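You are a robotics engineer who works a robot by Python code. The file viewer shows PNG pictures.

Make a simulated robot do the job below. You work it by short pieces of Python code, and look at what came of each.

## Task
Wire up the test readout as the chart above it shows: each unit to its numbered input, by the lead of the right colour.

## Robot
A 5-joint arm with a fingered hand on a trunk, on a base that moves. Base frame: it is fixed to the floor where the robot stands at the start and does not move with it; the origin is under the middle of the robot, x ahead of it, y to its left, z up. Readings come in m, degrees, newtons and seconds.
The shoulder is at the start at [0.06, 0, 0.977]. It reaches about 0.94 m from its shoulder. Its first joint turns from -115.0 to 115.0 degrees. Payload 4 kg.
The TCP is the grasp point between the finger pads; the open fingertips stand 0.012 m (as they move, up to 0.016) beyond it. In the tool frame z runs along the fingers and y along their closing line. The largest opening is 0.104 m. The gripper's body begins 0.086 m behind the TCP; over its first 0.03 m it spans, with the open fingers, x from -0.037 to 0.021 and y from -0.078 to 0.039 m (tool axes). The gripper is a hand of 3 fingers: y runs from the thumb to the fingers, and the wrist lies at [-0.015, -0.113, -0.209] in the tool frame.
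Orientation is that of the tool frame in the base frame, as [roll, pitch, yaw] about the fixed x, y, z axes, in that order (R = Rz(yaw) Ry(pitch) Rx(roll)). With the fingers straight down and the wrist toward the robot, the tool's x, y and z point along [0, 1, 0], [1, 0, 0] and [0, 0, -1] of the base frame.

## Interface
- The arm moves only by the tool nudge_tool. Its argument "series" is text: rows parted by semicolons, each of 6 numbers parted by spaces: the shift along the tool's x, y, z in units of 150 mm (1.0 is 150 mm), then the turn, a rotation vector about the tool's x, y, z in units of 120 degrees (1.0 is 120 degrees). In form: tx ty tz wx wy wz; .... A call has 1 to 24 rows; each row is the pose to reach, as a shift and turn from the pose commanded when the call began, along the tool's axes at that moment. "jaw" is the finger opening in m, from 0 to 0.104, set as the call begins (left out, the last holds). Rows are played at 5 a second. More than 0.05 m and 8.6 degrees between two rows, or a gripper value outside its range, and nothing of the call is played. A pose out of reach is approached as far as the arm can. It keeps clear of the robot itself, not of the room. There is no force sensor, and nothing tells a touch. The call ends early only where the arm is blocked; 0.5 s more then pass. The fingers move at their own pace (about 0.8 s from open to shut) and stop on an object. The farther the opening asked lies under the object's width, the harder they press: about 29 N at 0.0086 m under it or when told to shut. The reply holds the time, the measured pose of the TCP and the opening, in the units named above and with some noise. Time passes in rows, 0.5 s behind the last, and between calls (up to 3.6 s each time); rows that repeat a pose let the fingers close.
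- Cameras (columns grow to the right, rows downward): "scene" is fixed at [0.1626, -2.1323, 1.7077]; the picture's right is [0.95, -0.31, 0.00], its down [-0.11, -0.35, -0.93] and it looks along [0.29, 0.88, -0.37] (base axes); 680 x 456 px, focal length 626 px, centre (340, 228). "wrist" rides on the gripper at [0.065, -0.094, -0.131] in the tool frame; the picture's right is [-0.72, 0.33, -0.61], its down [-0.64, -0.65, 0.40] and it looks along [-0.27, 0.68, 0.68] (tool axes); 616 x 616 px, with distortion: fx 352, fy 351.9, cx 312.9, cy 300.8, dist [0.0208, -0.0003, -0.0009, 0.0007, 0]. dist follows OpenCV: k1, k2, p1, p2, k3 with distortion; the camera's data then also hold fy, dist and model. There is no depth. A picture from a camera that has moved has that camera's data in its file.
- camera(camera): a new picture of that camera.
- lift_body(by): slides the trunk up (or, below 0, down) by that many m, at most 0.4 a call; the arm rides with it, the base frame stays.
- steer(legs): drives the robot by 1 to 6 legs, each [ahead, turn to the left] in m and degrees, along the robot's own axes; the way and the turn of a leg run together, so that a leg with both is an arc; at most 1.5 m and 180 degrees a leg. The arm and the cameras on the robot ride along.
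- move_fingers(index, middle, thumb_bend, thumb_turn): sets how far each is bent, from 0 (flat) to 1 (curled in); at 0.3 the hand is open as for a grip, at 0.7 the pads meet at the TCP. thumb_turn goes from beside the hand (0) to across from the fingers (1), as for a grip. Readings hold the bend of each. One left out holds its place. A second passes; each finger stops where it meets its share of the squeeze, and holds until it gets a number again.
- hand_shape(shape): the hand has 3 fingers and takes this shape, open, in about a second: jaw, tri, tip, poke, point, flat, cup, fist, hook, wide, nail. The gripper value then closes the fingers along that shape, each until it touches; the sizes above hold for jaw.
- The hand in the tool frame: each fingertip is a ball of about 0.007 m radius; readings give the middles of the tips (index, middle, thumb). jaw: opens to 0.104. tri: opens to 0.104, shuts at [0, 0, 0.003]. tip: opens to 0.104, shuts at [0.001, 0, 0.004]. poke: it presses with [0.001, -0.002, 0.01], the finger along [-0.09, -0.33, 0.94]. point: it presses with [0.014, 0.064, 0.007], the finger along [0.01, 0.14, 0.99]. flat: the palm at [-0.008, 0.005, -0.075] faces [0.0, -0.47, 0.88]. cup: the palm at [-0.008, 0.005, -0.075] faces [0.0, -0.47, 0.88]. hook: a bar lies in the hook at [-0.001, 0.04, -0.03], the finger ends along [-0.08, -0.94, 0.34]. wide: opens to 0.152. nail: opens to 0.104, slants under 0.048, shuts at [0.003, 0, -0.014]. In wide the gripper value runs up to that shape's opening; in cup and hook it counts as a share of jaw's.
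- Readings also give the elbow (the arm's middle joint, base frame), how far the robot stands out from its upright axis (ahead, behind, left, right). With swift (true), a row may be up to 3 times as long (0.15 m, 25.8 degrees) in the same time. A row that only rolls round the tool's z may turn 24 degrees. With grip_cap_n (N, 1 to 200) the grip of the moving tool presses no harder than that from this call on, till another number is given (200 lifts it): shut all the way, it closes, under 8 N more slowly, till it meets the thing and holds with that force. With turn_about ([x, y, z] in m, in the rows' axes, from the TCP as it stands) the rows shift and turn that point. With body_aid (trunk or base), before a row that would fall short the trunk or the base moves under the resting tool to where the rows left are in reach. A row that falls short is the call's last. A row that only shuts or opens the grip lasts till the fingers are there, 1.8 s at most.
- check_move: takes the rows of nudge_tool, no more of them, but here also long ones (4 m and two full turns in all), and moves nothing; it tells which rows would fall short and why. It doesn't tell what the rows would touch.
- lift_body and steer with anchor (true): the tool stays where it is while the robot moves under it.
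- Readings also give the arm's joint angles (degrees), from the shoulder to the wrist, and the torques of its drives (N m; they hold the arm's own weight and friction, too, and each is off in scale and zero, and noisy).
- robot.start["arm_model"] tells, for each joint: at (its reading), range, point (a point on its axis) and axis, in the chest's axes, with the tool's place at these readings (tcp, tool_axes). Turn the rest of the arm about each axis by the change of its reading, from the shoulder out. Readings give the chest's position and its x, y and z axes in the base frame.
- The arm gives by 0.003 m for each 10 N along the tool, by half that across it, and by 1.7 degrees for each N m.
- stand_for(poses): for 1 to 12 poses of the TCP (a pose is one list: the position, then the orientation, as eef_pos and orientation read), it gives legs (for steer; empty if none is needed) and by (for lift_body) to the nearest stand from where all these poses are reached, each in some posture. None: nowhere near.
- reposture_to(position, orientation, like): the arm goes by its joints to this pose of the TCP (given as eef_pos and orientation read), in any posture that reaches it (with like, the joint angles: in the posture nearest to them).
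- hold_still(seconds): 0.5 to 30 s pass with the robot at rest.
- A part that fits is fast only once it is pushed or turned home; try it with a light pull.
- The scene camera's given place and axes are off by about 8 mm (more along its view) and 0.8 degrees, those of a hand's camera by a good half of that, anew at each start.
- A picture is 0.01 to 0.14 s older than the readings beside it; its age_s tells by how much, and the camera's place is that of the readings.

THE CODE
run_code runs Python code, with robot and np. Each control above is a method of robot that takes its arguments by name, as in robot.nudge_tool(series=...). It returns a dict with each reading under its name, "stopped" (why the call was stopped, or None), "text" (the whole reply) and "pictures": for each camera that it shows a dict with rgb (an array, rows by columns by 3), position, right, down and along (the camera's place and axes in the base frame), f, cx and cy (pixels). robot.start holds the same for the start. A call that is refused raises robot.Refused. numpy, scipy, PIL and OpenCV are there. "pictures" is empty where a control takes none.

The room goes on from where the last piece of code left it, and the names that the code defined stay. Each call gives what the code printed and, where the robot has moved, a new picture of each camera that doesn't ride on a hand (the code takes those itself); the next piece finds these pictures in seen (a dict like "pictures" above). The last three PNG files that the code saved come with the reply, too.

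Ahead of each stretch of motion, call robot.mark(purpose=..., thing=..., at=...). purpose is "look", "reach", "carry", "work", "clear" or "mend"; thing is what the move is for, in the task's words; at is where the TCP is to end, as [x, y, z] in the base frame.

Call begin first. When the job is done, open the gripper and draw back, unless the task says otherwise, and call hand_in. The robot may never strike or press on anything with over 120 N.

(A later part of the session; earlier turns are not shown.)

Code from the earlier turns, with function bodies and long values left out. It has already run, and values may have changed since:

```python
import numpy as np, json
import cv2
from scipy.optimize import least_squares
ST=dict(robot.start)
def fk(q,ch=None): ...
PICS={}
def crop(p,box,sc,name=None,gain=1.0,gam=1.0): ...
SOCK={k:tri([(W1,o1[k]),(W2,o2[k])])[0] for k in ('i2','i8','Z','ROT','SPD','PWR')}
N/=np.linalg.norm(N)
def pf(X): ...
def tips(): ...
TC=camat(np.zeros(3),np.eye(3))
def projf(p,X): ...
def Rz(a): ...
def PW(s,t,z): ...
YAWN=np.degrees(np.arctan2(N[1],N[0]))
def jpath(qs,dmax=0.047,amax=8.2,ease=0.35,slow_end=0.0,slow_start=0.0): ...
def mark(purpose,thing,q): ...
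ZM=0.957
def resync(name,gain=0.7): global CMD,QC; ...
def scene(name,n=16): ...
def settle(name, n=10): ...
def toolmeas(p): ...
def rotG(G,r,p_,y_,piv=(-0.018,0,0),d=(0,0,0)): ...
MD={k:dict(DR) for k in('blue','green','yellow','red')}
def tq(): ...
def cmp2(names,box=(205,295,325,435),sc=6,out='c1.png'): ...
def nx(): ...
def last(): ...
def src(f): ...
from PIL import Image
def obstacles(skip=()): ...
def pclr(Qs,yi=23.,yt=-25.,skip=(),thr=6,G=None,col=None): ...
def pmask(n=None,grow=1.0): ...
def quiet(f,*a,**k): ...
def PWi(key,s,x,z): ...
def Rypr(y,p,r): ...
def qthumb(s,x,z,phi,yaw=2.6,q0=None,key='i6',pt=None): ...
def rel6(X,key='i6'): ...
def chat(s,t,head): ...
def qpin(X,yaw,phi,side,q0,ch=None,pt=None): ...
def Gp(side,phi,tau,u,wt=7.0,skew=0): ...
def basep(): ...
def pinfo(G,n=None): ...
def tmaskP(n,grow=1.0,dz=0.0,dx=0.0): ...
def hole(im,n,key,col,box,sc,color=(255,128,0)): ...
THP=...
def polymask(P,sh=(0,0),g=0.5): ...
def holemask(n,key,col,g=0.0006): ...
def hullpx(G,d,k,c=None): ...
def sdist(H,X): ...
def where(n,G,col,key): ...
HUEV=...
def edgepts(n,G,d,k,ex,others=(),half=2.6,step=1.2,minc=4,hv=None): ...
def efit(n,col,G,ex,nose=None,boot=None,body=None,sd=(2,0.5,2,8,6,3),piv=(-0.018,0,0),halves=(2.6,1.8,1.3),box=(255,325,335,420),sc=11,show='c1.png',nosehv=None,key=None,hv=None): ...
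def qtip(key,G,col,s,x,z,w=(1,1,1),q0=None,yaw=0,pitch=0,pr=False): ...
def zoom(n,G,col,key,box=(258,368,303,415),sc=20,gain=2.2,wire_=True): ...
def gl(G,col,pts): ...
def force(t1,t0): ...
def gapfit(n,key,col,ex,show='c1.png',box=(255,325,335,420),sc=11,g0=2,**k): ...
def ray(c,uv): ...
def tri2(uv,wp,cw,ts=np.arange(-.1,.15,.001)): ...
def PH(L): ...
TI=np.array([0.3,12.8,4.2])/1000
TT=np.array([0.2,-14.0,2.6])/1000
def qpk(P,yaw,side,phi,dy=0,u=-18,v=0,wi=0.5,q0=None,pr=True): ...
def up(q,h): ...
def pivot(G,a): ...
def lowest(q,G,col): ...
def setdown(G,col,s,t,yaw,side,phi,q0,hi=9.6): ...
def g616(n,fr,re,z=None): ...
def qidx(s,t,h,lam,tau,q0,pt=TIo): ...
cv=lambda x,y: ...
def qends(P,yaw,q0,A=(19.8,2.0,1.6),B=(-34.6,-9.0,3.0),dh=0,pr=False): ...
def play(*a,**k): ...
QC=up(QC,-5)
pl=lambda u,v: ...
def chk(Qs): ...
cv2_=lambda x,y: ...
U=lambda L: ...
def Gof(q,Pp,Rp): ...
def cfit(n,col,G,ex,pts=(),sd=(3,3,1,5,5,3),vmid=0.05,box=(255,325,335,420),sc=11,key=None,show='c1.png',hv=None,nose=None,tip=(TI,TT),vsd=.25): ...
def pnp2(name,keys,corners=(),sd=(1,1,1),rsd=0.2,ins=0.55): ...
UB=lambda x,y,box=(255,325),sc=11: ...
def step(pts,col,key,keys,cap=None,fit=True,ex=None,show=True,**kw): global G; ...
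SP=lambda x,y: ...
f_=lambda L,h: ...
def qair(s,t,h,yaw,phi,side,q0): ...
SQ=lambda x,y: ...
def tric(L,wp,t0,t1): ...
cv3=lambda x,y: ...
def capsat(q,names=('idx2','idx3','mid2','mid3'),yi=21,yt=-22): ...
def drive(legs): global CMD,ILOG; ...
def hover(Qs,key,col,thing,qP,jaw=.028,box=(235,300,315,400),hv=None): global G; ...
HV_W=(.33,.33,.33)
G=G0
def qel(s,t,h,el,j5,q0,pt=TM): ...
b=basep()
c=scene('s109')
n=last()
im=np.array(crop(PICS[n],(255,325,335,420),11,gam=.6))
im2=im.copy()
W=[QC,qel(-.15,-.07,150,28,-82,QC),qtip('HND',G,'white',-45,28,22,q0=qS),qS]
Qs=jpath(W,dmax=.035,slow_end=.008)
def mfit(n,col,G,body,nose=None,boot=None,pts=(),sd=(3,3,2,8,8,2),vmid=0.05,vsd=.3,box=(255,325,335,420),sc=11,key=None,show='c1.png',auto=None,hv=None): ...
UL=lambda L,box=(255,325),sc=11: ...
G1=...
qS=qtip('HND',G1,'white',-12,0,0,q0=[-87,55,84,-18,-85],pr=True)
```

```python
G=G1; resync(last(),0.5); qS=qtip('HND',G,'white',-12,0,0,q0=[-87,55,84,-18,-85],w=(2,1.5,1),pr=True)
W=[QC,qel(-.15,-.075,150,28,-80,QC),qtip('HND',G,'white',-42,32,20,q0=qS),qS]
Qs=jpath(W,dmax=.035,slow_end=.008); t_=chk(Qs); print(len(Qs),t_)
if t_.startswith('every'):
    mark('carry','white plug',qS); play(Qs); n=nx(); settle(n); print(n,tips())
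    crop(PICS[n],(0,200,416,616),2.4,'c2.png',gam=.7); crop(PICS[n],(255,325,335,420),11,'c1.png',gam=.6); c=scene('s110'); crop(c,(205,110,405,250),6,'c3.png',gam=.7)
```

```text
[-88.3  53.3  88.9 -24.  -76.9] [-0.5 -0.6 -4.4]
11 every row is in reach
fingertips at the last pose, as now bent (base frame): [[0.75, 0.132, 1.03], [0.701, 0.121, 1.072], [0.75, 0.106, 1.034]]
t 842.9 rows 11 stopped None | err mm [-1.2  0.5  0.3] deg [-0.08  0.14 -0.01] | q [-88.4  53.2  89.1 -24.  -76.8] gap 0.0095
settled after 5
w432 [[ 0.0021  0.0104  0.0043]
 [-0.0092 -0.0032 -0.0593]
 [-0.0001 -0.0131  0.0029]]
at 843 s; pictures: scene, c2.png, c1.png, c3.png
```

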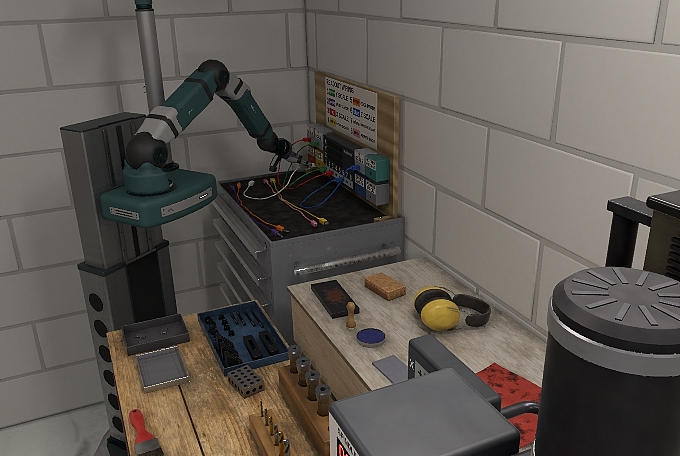

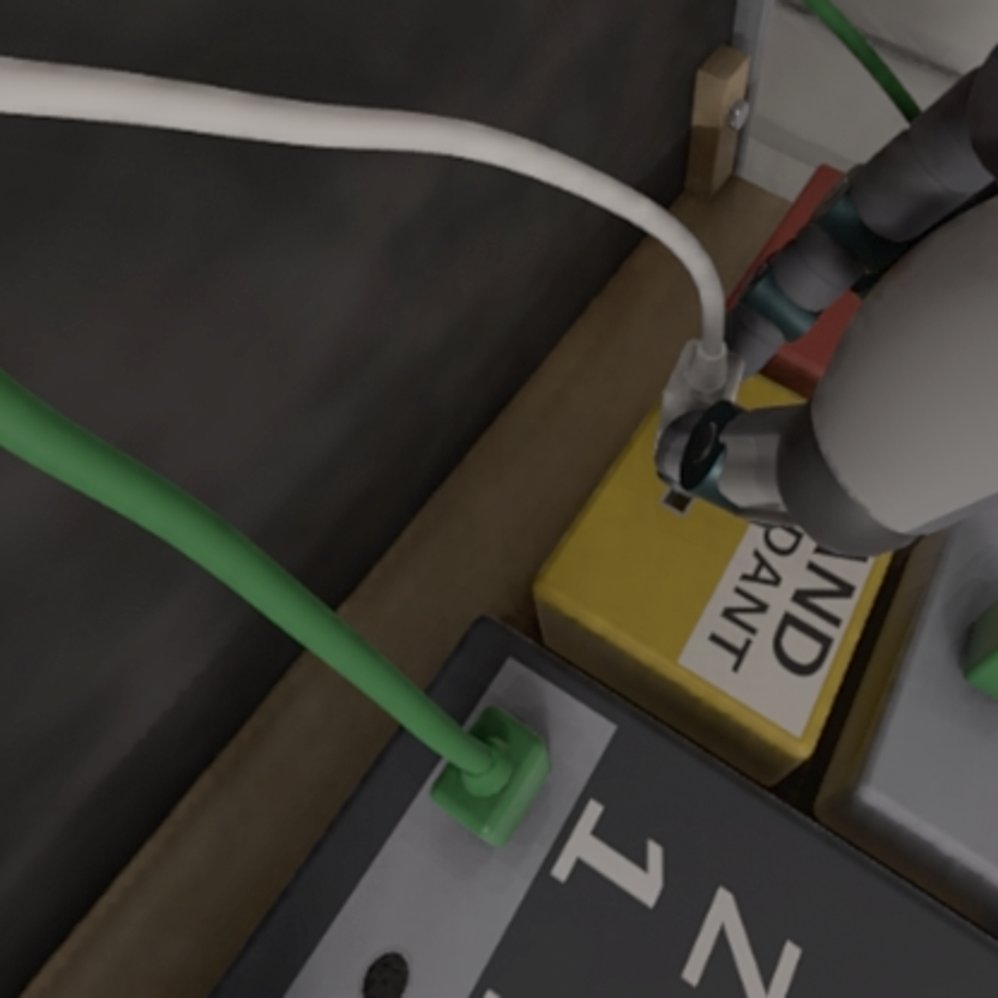

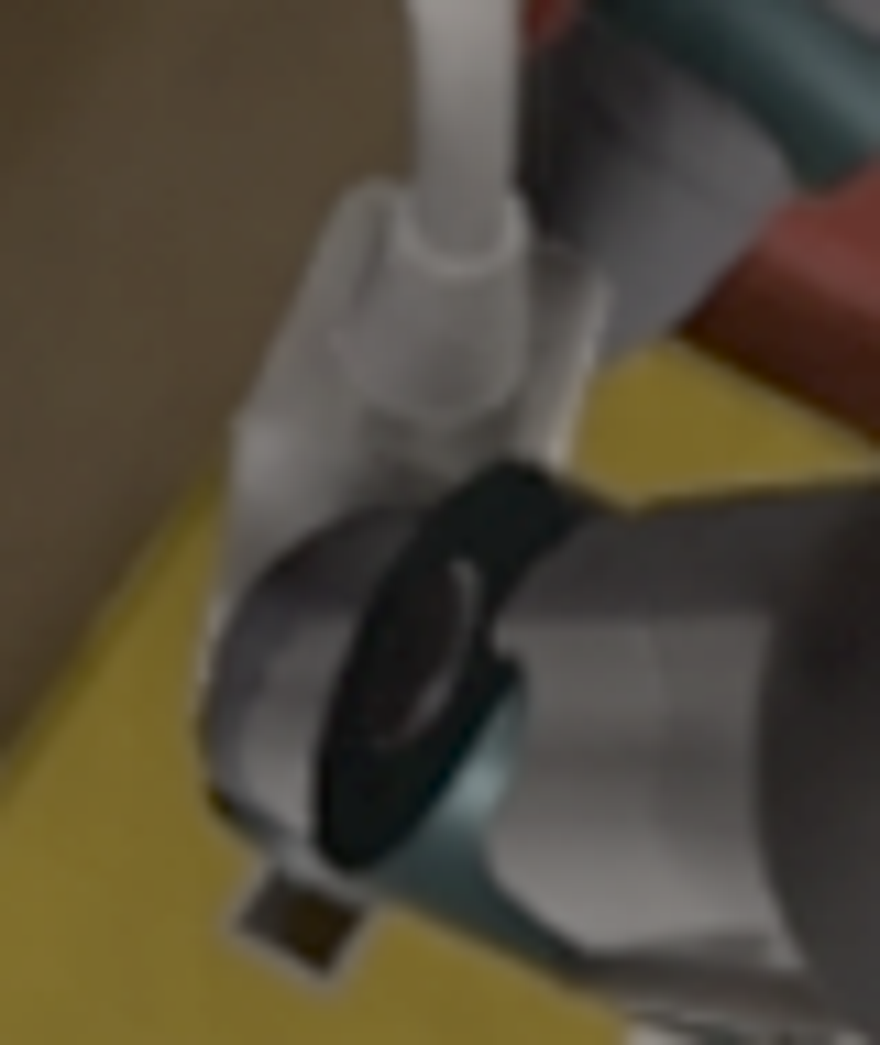

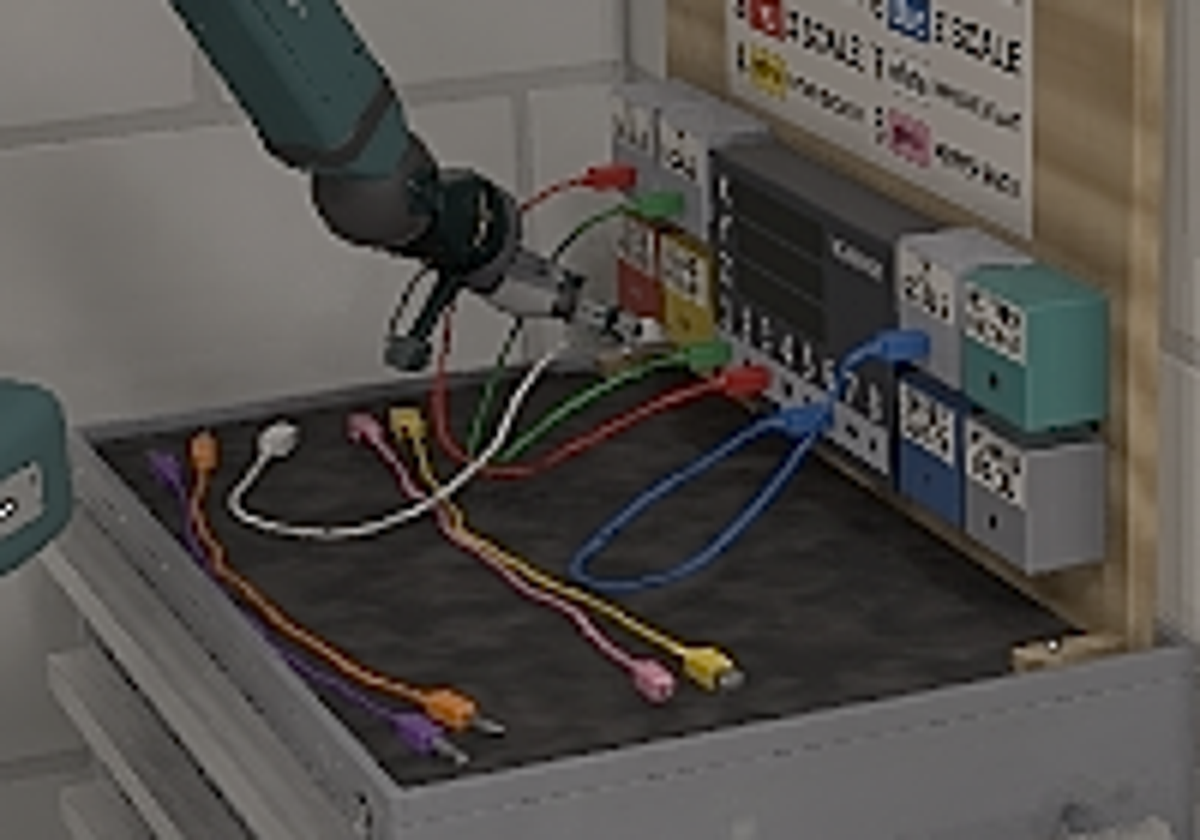

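```python
n=last(); body=UL([(335,205),(300,280),(265,355),(237,415),(233,460),(222,550),(205,640),(197,700),(352,186),(385,180),(545,247),(580,262),(605,287),(603,330),(588,400),(572,465)]); boot=UL([(335,335),(370,390),(440,420),(500,390),(525,330),(528,230),(400,205)])
G1=mfit(n,'white',G,body,boot=boot,sd=(3,3,2,15,8,4),vsd=.6)
G2=mfit(n,'white',G1,None,boot=boot,sd=(3,3,2,15,8,4),vsd=.6,auto=polymask(THP,(0,1.5)),hv=(-.3,0,1),show='c2.png') if False else None
```

```text
mfit [ 0.8 -0.6 -0.1 -4.6 -0.5 -0.3] sd [0.8 0.6 0.2 1.1 0.8 1.6] n 16 cost 20.4
tau 2.1  phi 58.7 skew -0.6 index [-22.6  11.4   1.6] thumb [-22.5 -12.    5. ]
at 843 s; pictures: c1.png
```

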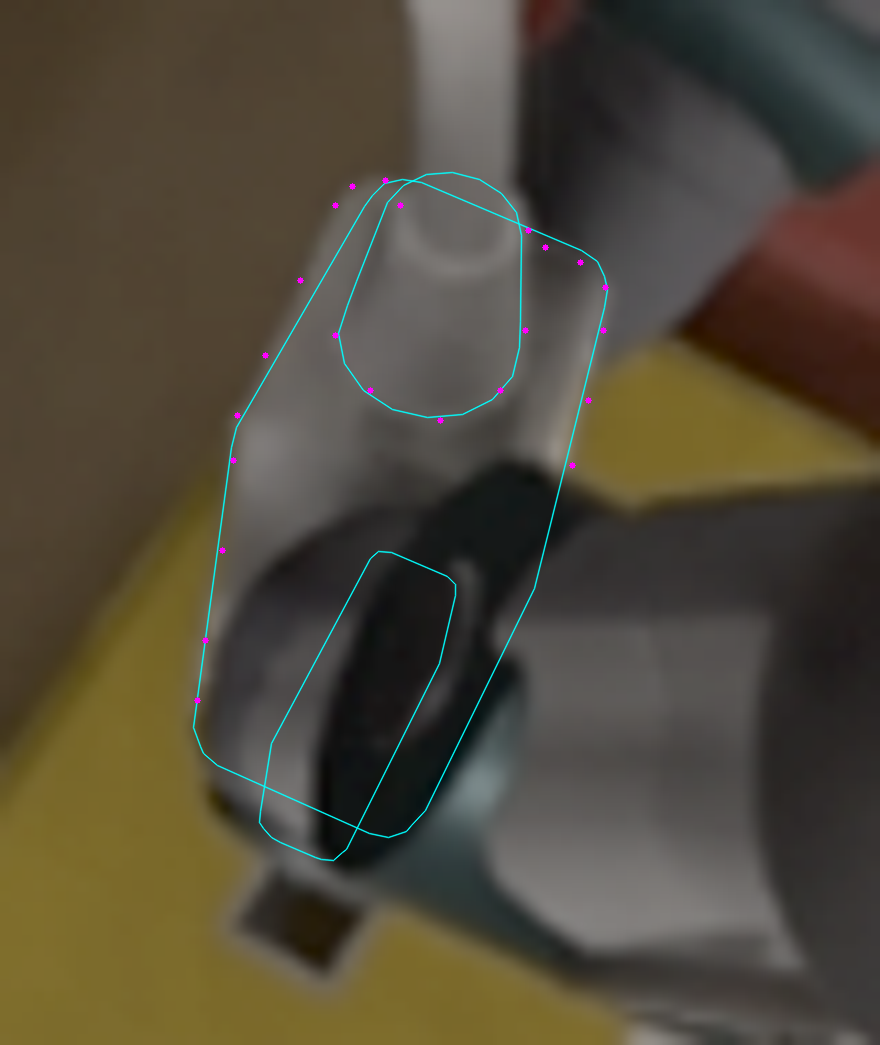

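```python
def dimfit(items,d0):
    obs=[]
    for nm,P_,y_ in items:
        Pt,Rt=toolmeas(PICS[nm]); g=(Rt.T@(P_-Pt),Rt.T@Rz(y_)); g=quiet(efit,nm,'white',g,pmask(nm),sd=(4,4,.7,6,6,8),hv=HV_W,show=None); X=edgepts(nm,g,d0,0,pmask(nm),others=(1,2,3),half=1.3,hv=HV_W,minc=25); obs.append((Pt,Rt,X,P_,y_))
    def f(x):
        d=dict(d0); d['W'],d['H'],d['L'],d['rr']=x[:4]/1000; r=[]
        for i,(Pt,Rt,X,P_,y_) in enumerate(obs):
            a=x[4+4*i:8+4*i]; g=(Rt.T@(P_+a[:3]/1000-Pt),Rt.T@Rz(y_+a[3])); e=sdist(hullpx(g,d,0),X)/.3; r+=list(e/(1+e**2/2)**.25)+[a[2]/.7]
        return np.r_[r,(x[3]-2)/1]
    r=least_squares(f,np.r_[17.4,12,28.3,2,np.zeros(4*len(obs))],diff_step=None,jac='3-point',x_scale=1); print(r.x.round(2),np.sqrt(np.diag(np.linalg.inv(r.jac.T@r.jac)))[:4].round(2),r.cost,[len(o[2]) for o in obs]); return r.x
x=dimfit([('w419',PW(-.0375,-.217,ZM+.007),YAWN-39.5),('w424',PW(-.2457,-.3787,ZM+.007),YAWN-59.8),('w426',PW(-.246,-.378,ZM+.007),YAWN-57.4),('w423',PW(-.015,-.1904,ZM+.007),YAWN-33)],MD['white'])
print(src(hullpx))
```

```text
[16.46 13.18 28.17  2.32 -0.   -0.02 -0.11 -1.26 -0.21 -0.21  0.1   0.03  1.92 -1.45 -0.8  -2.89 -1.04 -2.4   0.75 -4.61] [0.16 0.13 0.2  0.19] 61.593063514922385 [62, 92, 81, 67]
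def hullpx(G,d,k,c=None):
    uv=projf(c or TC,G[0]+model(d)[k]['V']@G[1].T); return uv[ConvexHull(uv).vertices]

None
at 843 s; pictures: none, as the robot has not moved
```

```python
MD['white']=dict(MD['white'],W=.0164,H=.0132,L=.0282,rr=.0023)
G1=mfit(n,'white',G,body,boot=boot,sd=(3,3,2,15,8,4),vsd=.6)
pnp2(n,['i2'],[('HND','white',(-1,-1),UB(237,922)),('HND','white',(-1,1),UB(322,975))],ins=0.3); e=where(n,G1,'white','HND')
im=np.array(Image.open('c1.png')); Image.fromarray(hole(im,n,'HND','white',(255,325,335,420),11)).save('c1.png')
```

```text
mfit [ 0.2 -0.6 -0.1 -8.4  0.1  0.7] sd [0.8 0.6 0.2 1.  0.8 1.5] n 16 cost 6.2
tau -1.7  phi 59.3 skew 0.5 index [-21.9  11.3   2.3] thumb [-22.2 -12.3   4.2]
pnp [ 0.44 -0.6  -0.4   0.09  0.01 -0.03] res px [-0.02 -0.02  0.2   0.34 -0.17 -0.26]
tip (s,right,up) [-12.21  -0.14  -0.75] ypr [-3.7 -0.4 -8.8]
at 843 s; pictures: c1.png
```

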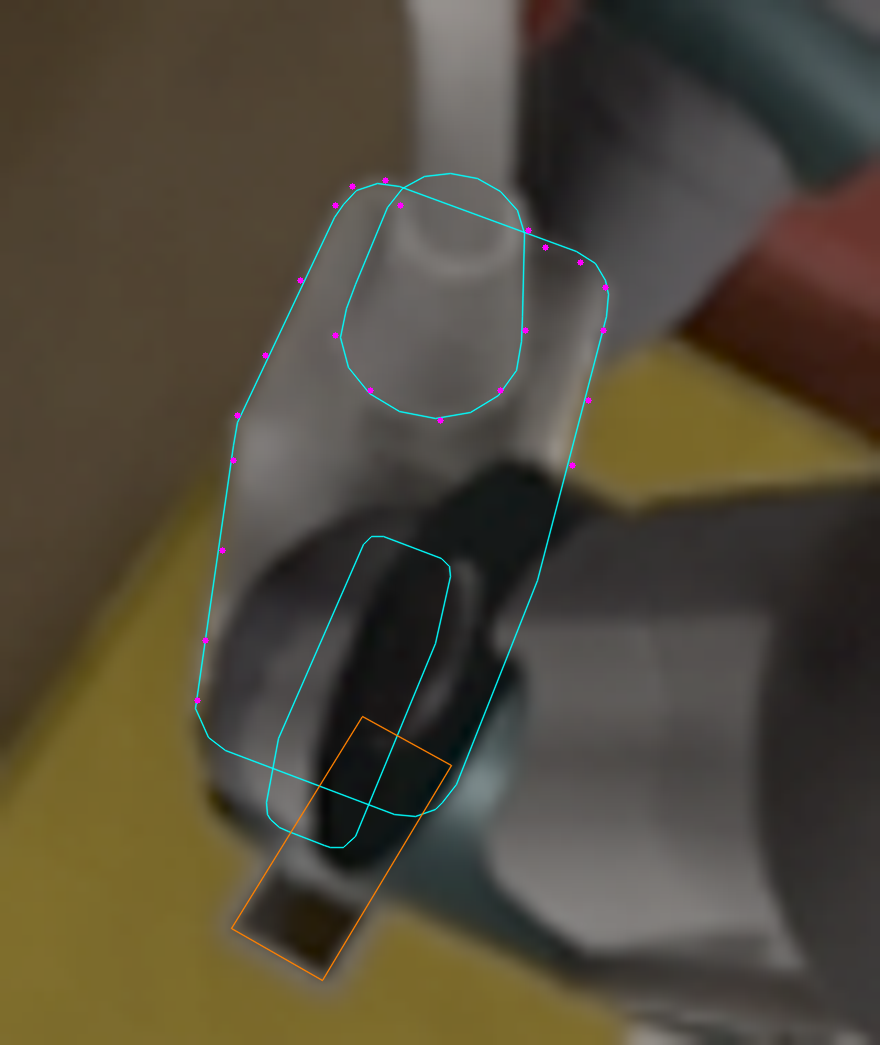

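```python
G=G1; resync(n,1.0); Gx=rotG(G,2.0,0,0,piv=(-.018,0,0)); pinfo(Gx,n)
q=qtip('HND',Gx,'white',-7,0,0,w=(2.2,1.2,1),pr=True); Qs=jpath([QC,q],amax=4)
mark('work','white plug',qtip('HND',G,'white',8.6,0,0)); play(Qs,cap=6.5,hold=1); n=nx(); settle(n); print(n,tips()); T0=tq()
crop(PICS[n],(255,325,335,420),11,'c1.png',gam=.6)
```

```text
tau 0.3  phi 59.3 skew 0.5 index [-21.9  11.4   1.9] thumb [-22.2 -12.1   4.6]
[-88.   54.6  89.3 -30.3 -71.8] [-0.5 -1.2 -6.4]
t 844.0 rows 4 stopped None | err mm [-0.6 -0.6  0.4] deg [-0.19 -0.2   0.15] | q [-88.   54.4  89.7 -30.5 -72.1] gap 0.0078
settled after 2
w433 [[ 0.0009  0.0107  0.0049]
 [-0.0092 -0.0032 -0.0593]
 [-0.001  -0.0156  0.0022]]
at 844 s; pictures: scene, c1.png
```

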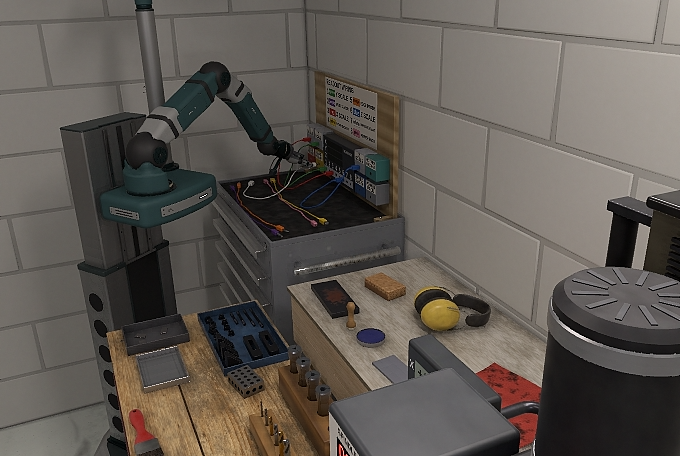

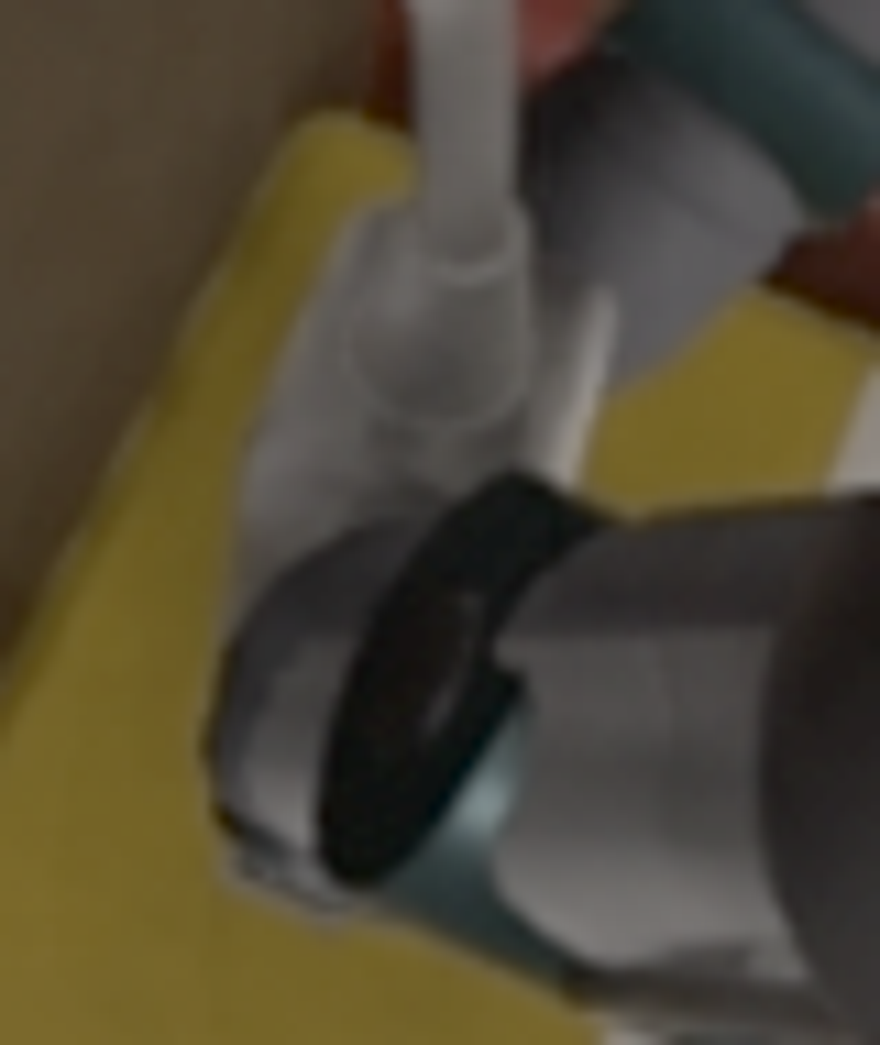

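```python
exW=polymask(THP,(0.5,2)).copy(); exW[:358,303:]=1; exW[:343,292:]=1
def wfit(n,G,sd=(2,2,1.5,6,4,1),**k): return mfit(n,'white',G,k.pop('body',None),auto=exW,hv=(-.25,-.15,1),sd=sd,vsd=.6,**k)
G1=wfit(n,G,body=UL([(612,290),(611,340)]),boot=UL([(350,345),(380,400),(450,428),(505,400),(530,340),(530,230)]))
pnp2(n,['i2'],[('HND','white',(-1,-1),UB(236,868)),('HND','white',(-1,1),UB(330,913))],ins=0.3); e=where(n,G1,'white','HND')
im=np.array(Image.open('c1.png')); Image.fromarray(hole(im,n,'HND','white',(255,325,335,420),11)).save('c1.png')
```

```text
mfit [ 0.3 -0.1  0.7 -0.9 -1.  -0.1] sd [0.7 0.5 0.1 0.7 0.8 0.9] n 38 cost 4.3
tau -2.6  phi 58.3 skew 0.5 index [-21.   11.6   2.5] thumb [-22.5 -14.8   4.4]
pnp [ 0.13 -0.55  0.1   0.02 -0.01 -0.02] res px [-0.01  0.    0.34  0.29 -0.32 -0.27]
tip (s,right,up) [-7.14  0.69  1.55] ypr [-6.3 -2.4 -3.4]
at 844 s; pictures: c1.png
```

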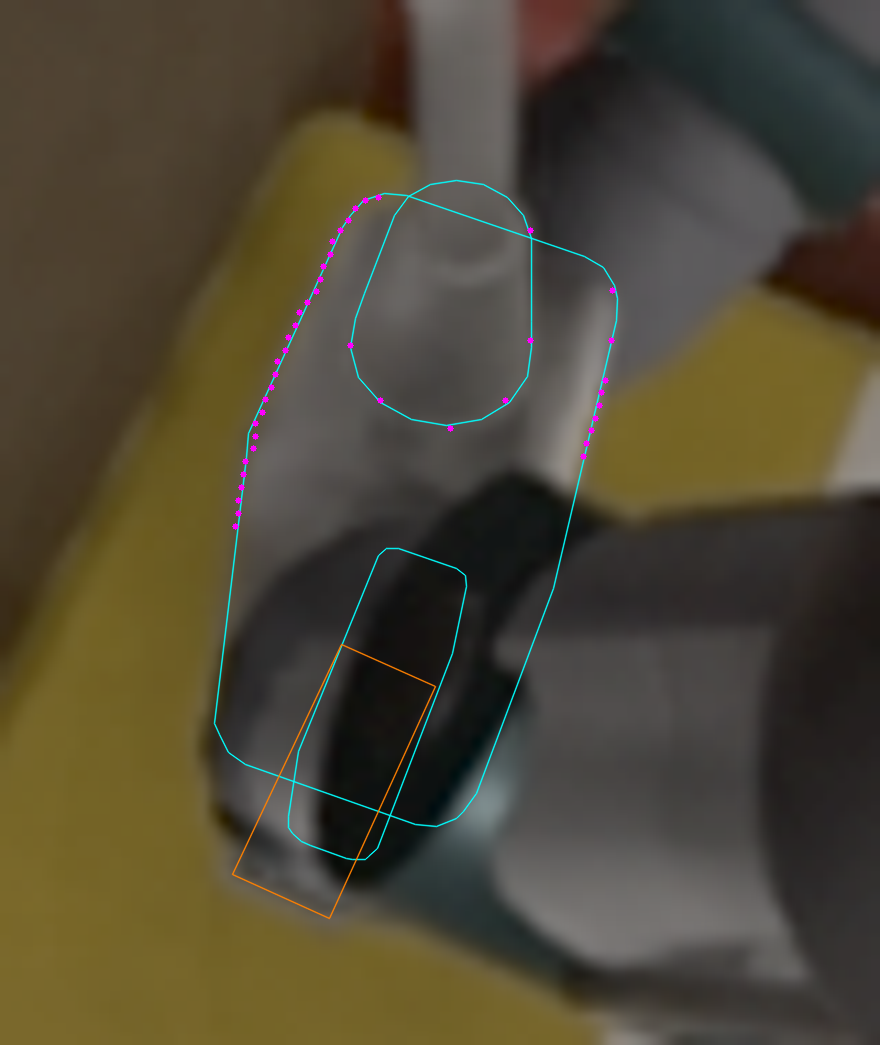

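```python
G=G1
def stepw(pts,key='HND',keys=('i2',),cap=None):
    global G
    play(gl(G,'white',pts),cap=cap); n=nx(); settle(n); print('force (s,right,up)',force(tq(),T0),'gap',ST['finger_gap']); pnp2(n,list(keys),sd=(.8,.8,.8)); G=wfit(n,G,key=key,sd=(1.5,1,1,4,3,.7)); return where(n,G,'white',key)
e=stepw([(2.5,-.4,-1.3),(4.8,-.5,-1.5)])
```

```text
t 844.7 rows 2 stopped None | err mm [-1.4  0.1  0.3] deg [-0.25 -0.19  0.17] | q [-87.9  55.1  88.5 -30.  -72.2] gap 0.0078
force (s,right,up) [-3.8  1.2  2.5] gap 0.0078
pnp [-0.13 -0.69 -0.29  0.03  0.02 -0.04] res px [-0.01  0.01]
mfit [ 0.   0.  -0.   0.6  0.  -0. ] sd [0.7 0.5 0.1 0.7 1.  0.7] n 37 cost 1.9
tau -1.9  phi 58.3 skew 0.4 index [-21.   11.6   2.5] thumb [-22.5 -14.8   4.6]
tip (s,right,up) [-2.78 -0.31 -0.4 ] ypr [-6.5 -2.4 -2.9]
at 845 s; pictures: scene, c1.png
```

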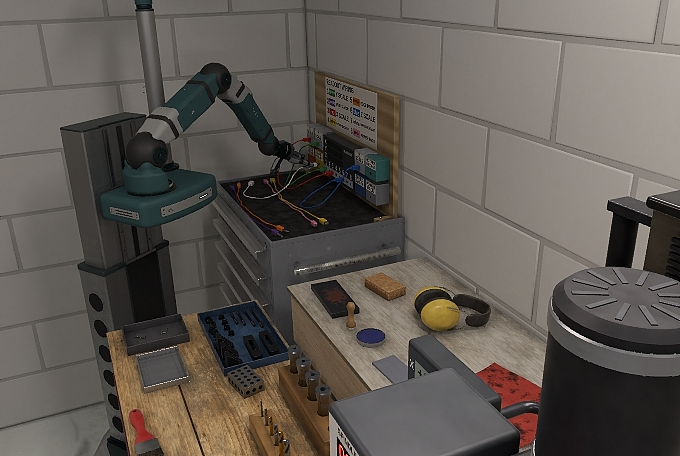

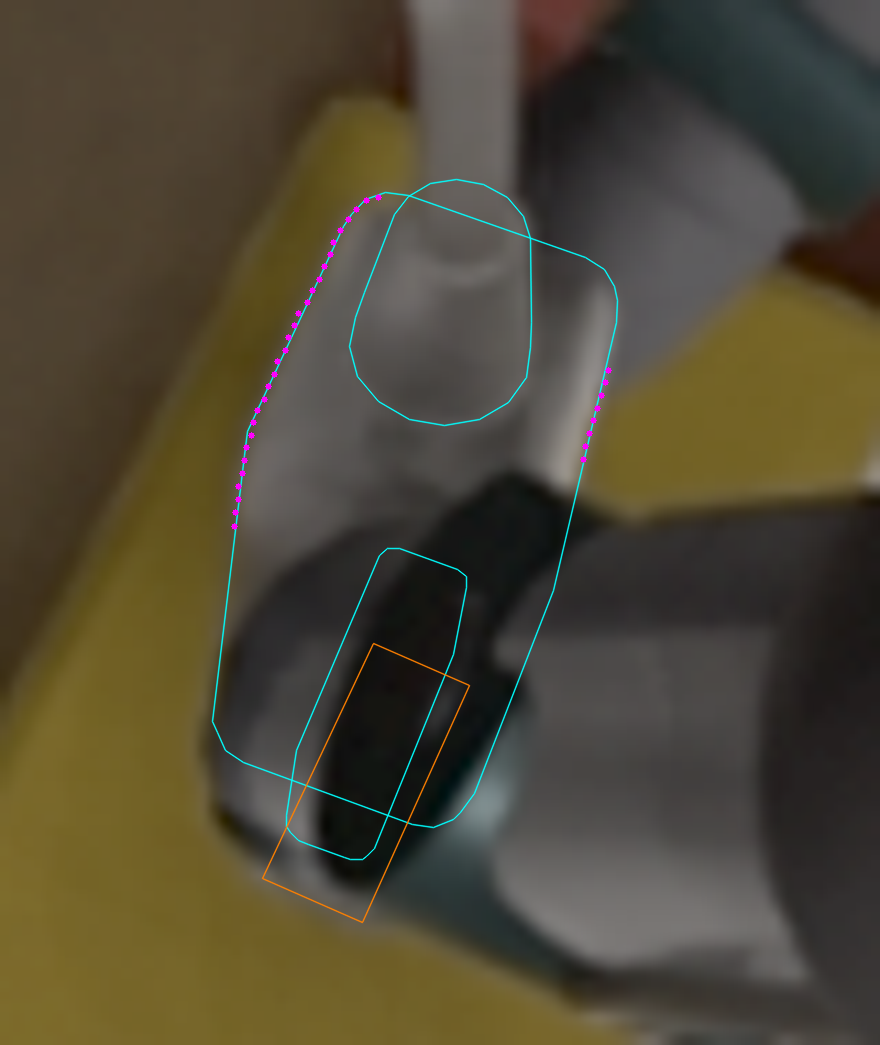

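```python
T0=tq(); e=stepw([(2.0,.45,.35),(4,.45,.35),(6.3,.5,.35)])
```

```text
t 845.6 rows 3 stopped None | err mm [-2.8  0.3  0.1] deg [-0.28 -0.15  0.2 ] | q [-87.6  55.6  87.4 -29.4 -72.3] gap 0.0079
settled after 2
force (s,right,up) [-3.  -1.1 -0.7] gap 0.0079
pnp [-0.17 -0.82 -0.5   0.05  0.02 -0.05] res px [-0.02  0.01]
mfit [-0.7  0.2 -0.1  1.2 -0.3 -0.1] sd [0.7 0.5 0.1 0.7 0.9 0.7] n 39 cost 1.4
tau -0.7  phi 58.0 skew 0.4 index [-20.4  11.4   2.3] thumb [-21.7 -12.5   3.7]
tip (s,right,up) [ 0.55 -0.35 -0.38] ypr [-6.7 -2.8 -1.8]
at 846 s; pictures: scene, c1.png
```

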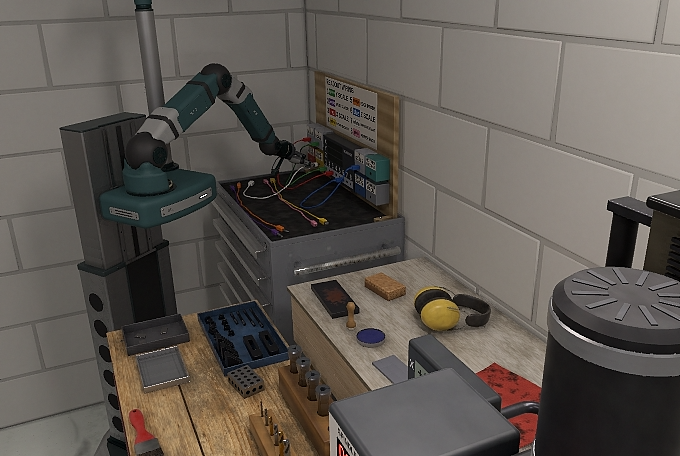

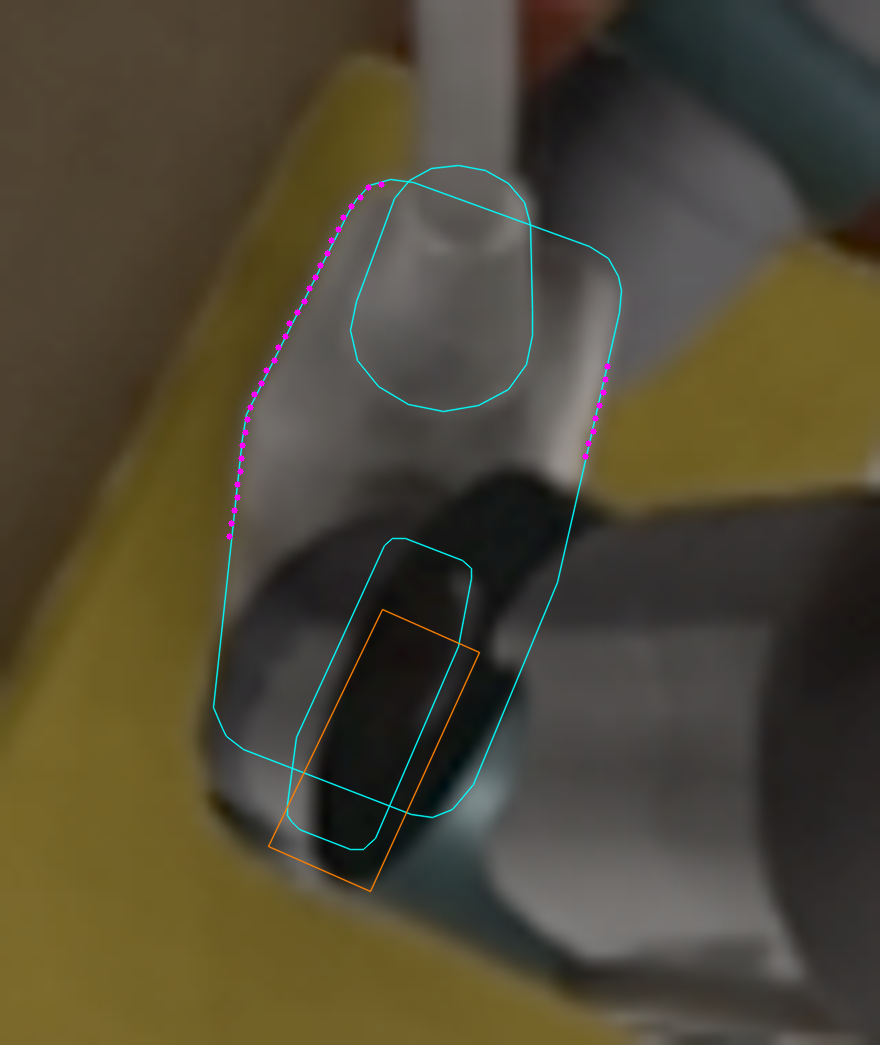

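```python
e=stepw([(0.2,.6,.5),(0.5,1.3,.8),(1.2,1.3,.8)])
```

```text
t 846.4 rows 3 stopped None | err mm [-4.   0.5  0.2] deg [-0.27 -0.08  0.25] | q [-87.6  55.5  87.5 -29.3 -72.3] gap 0.0079
settled after 2
force (s,right,up) [-5.4 -2.8 -0.3] gap 0.0079
pnp [-0.07 -0.43 -0.   -0.    0.   -0.02] res px [-0.    0.01]
mfit [-0.4  0.1 -0.   0.2  1.3 -0. ] sd [0.7 0.5 0.1 0.7 0.9 0.7] n 38 cost 1.2
tau -0.5  phi 59.3 skew 0.3 index [-20.   11.3   2.2] thumb [-21.4 -12.6   3.7]
tip (s,right,up) [0.71 0.05 0.15] ypr [-6.8 -1.5 -1.6]
at 846 s; pictures: scene, c1.png
```

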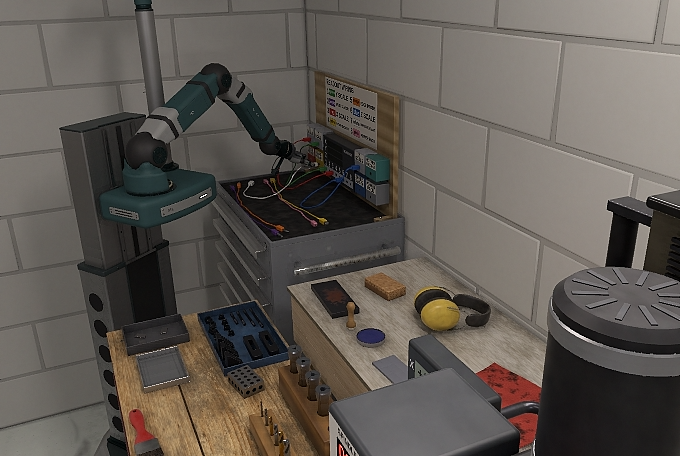

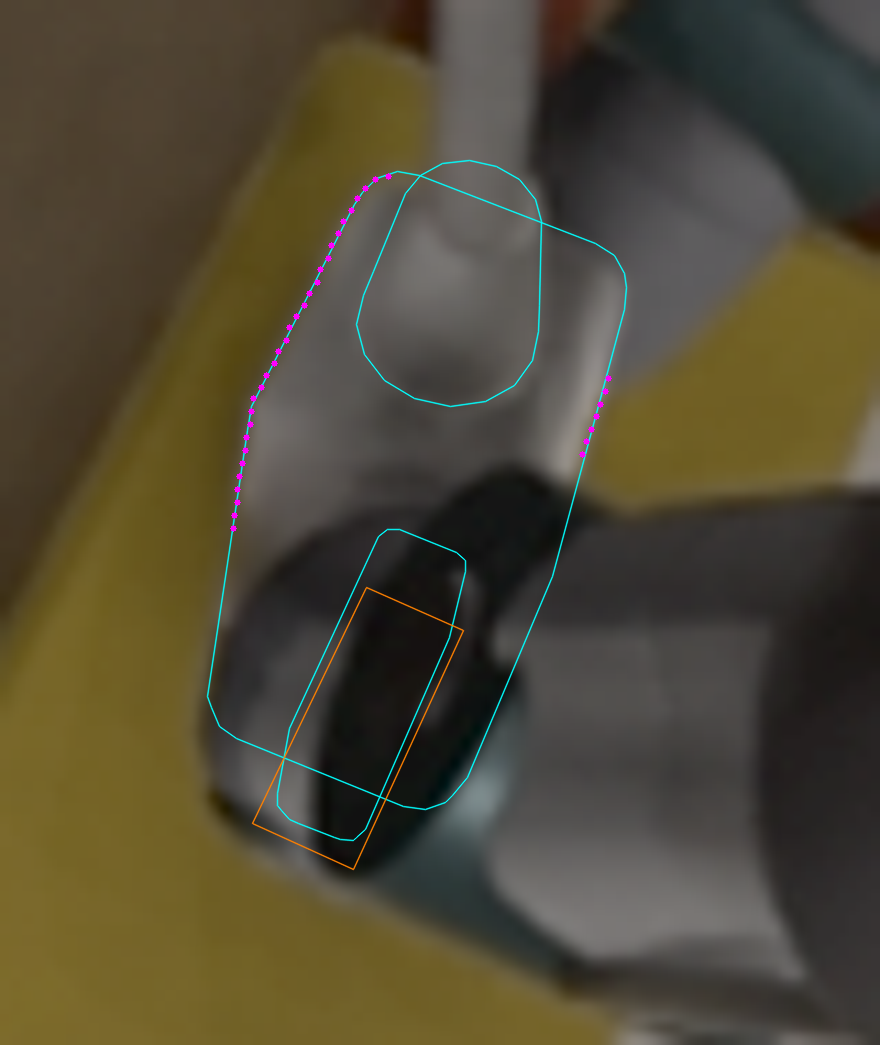

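```python
e=stepw([(-.6,1.0,.2),(-1.0,2.0,.3),(-1.0,2.8,.3)]); cmp2(['w435','w436',last()],box=(255,325,335,420),sc=7,out='c2.png')
```

```text
t 847.3 rows 3 stopped None | err mm [-3.1  0.7  0.3] deg [-0.35 -0.15  0.37] | q [-87.5  55.2  88.  -29.5 -72.5] gap 0.0079
settled after 2
force (s,right,up) [-2.7 -4.2 -1.2] gap 0.0079
pnp [-0.03 -0.04 -0.28  0.03  0.01 -0.  ] res px [-0.01 -0.  ]
mfit [-0.  -0.1  0.1 -0.1 -0.1  0.1] sd [0.7 0.5 0.1 0.7 0.9 0.7] n 38 cost 1.2
tau -0.6  phi 59.2 skew 0.4 index [-20.   11.4   2.2] thumb [-21.3 -12.5   3.6]
tip (s,right,up) [0.05 2.09 0.44] ypr [-6.8 -1.7 -1.8]
at 847 s; pictures: scene, c1.png, c2.png
```

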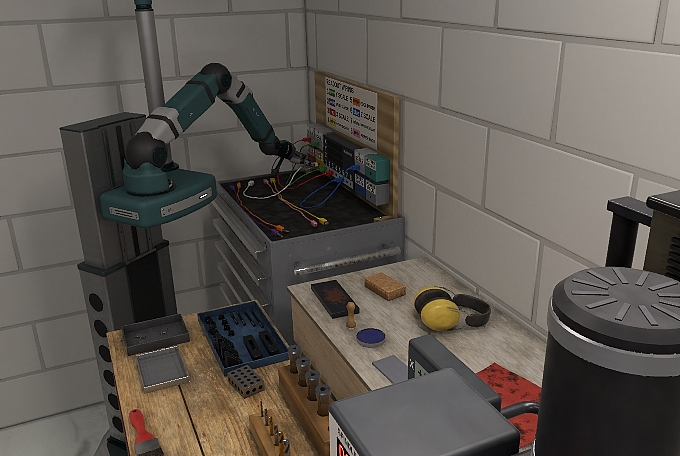

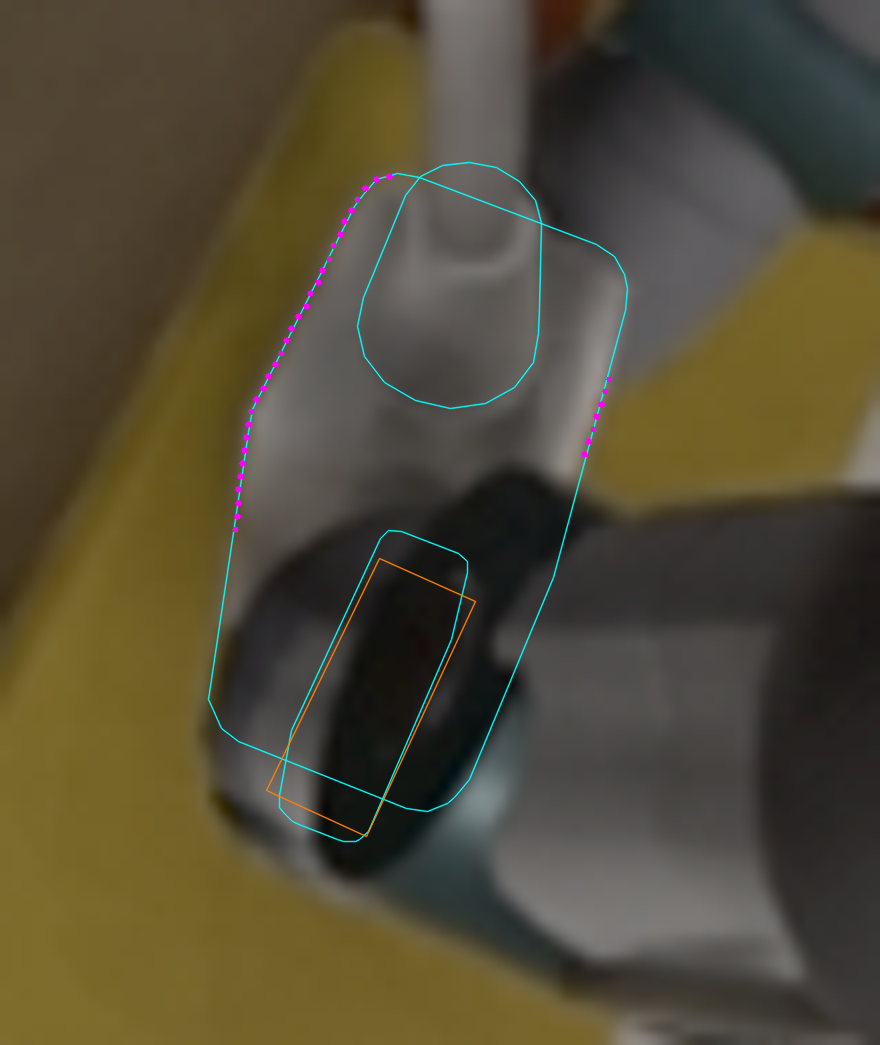

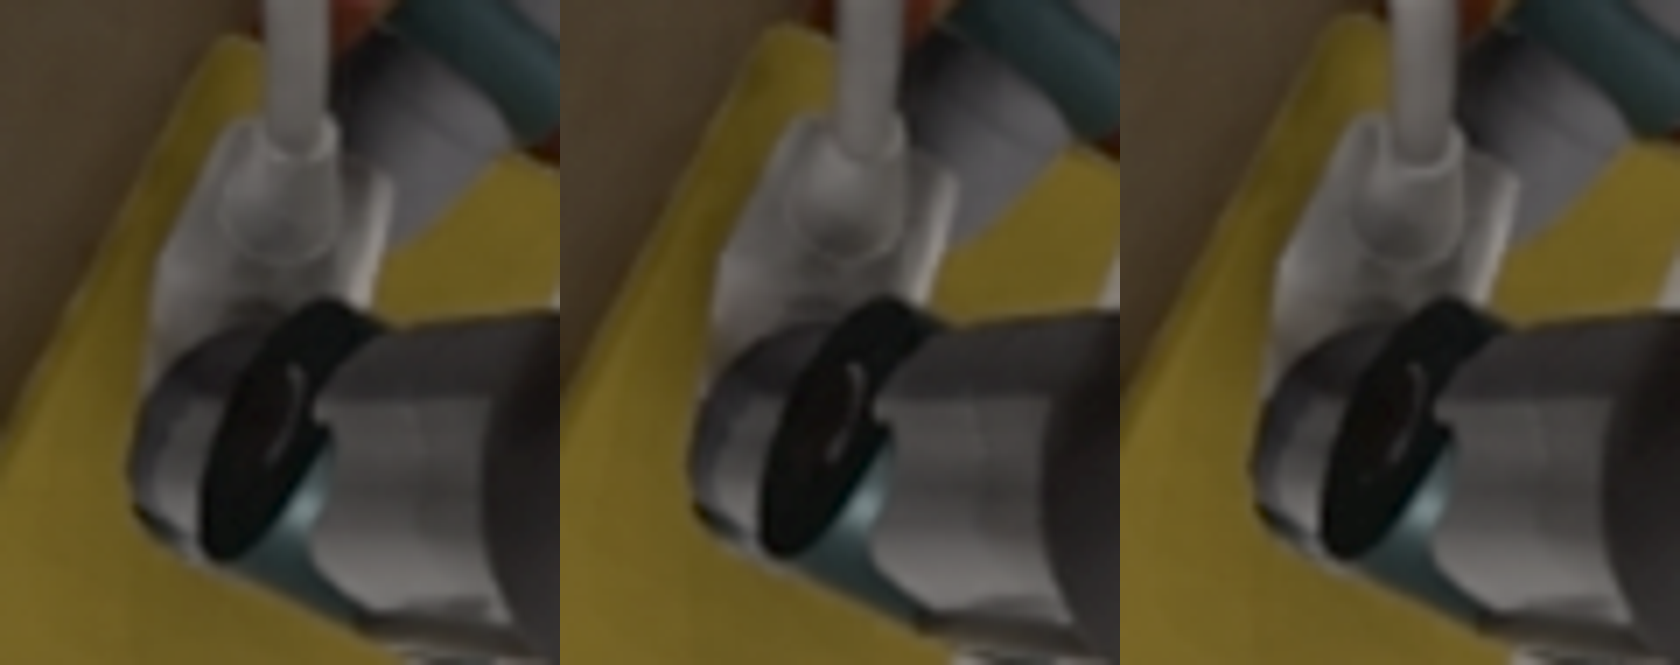

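```python
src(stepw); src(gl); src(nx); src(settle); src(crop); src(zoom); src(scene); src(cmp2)
n=nx(); settle(n); print(n, force(tq(),T0))
crop(PICS[n],(200,260,400,460),4,gam=0.7).save('c1.png')
Image.fromarray(PICS[n]['rgb']).save('c2.png')
```

```text
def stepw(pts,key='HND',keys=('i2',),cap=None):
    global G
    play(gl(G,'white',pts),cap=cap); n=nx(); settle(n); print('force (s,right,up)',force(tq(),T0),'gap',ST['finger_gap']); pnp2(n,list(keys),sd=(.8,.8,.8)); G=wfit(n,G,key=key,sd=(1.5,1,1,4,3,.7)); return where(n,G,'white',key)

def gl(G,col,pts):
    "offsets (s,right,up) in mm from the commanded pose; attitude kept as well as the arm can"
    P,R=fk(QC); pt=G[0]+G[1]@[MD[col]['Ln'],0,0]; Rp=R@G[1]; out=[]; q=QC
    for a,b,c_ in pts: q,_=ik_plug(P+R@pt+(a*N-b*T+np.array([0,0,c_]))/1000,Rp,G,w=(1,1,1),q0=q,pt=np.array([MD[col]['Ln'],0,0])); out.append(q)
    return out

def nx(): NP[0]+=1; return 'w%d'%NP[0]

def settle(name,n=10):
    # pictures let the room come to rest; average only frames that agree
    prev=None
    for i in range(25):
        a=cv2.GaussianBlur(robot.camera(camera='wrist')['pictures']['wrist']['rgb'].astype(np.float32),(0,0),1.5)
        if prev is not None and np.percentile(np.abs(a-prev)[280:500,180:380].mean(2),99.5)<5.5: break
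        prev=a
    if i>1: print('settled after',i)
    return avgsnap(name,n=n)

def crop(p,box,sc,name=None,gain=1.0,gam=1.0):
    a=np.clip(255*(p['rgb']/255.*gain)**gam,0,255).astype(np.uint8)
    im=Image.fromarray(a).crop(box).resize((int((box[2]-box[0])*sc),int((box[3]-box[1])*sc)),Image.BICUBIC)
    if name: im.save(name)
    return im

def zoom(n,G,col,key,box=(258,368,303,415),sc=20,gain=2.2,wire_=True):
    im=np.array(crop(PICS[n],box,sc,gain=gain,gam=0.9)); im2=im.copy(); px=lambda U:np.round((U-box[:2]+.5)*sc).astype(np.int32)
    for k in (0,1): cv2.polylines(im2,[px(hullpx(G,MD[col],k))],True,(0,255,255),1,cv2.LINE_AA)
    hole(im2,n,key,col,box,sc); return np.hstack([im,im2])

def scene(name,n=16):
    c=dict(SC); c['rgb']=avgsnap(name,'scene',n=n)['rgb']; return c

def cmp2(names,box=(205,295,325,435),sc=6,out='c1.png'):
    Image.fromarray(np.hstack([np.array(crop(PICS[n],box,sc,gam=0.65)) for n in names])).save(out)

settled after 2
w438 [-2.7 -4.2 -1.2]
at 847 s; pictures: c1.png, c2.png
```

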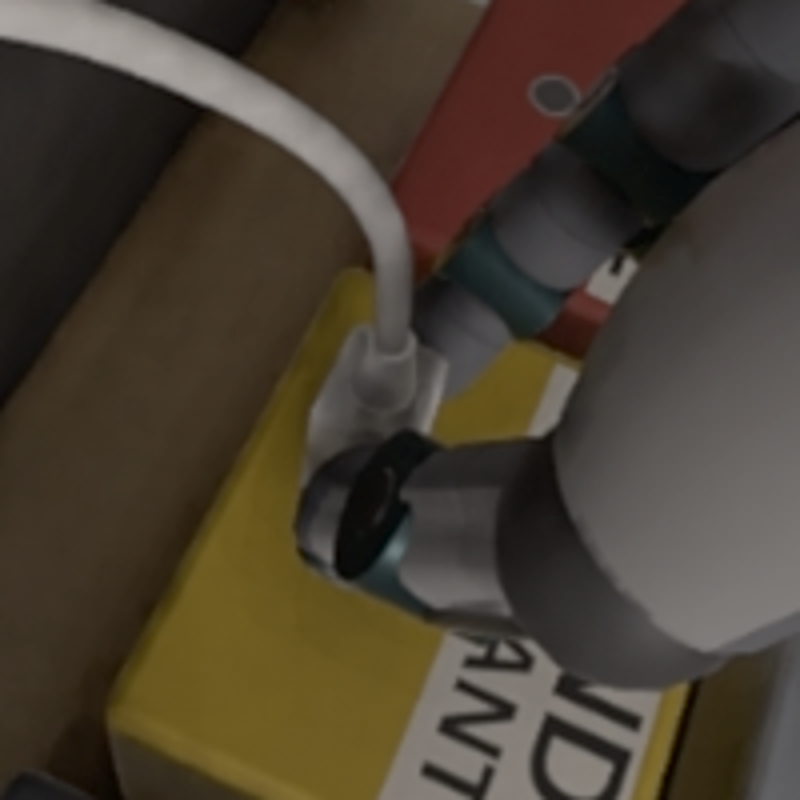

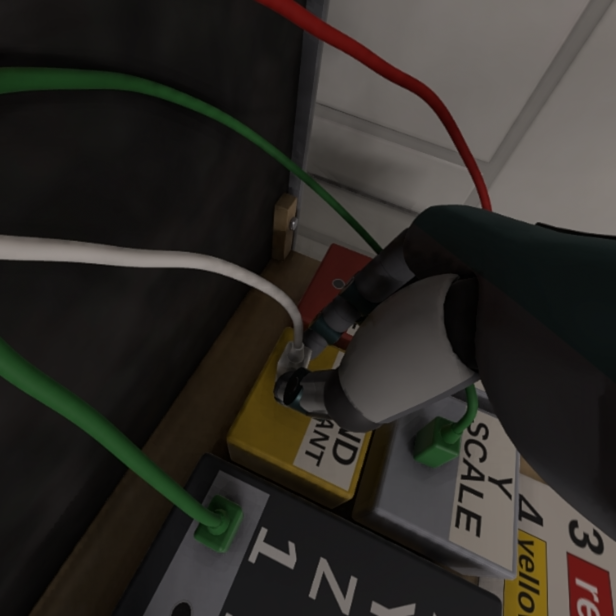

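```python
e=stepw([(1.5,-0.3,0),(3,-0.6,0)],cap=12)
```

```text
t 848.1 rows 2 stopped None | err mm [-5.3  1.2  0.3] deg [ 0.16 -0.18  0.29] | q [-87.4  55.4  87.6 -29.6 -72.1] gap 0.0077
settled after 5
force (s,right,up) [-10.1  -3.    1.5] gap 0.0077
pnp [-0.18 -1.08 -0.27  0.02  0.01 -0.06] res px [-0.01  0.01]
mfit [-0.4  0.  -0.1  0.4  0.5  0. ] sd [0.6 0.5 0.1 0.6 0.7 0.7] n 41 cost 1.8
tau -0.2  phi 59.7 skew 0.4 index [-20.6  11.    2.8] thumb [-21.  -12.5   3.7]
tip (s,right,up) [0.62 1.49 0.66] ypr [-6.9 -1.2 -0.9]
at 848 s; pictures: scene, c1.png
```

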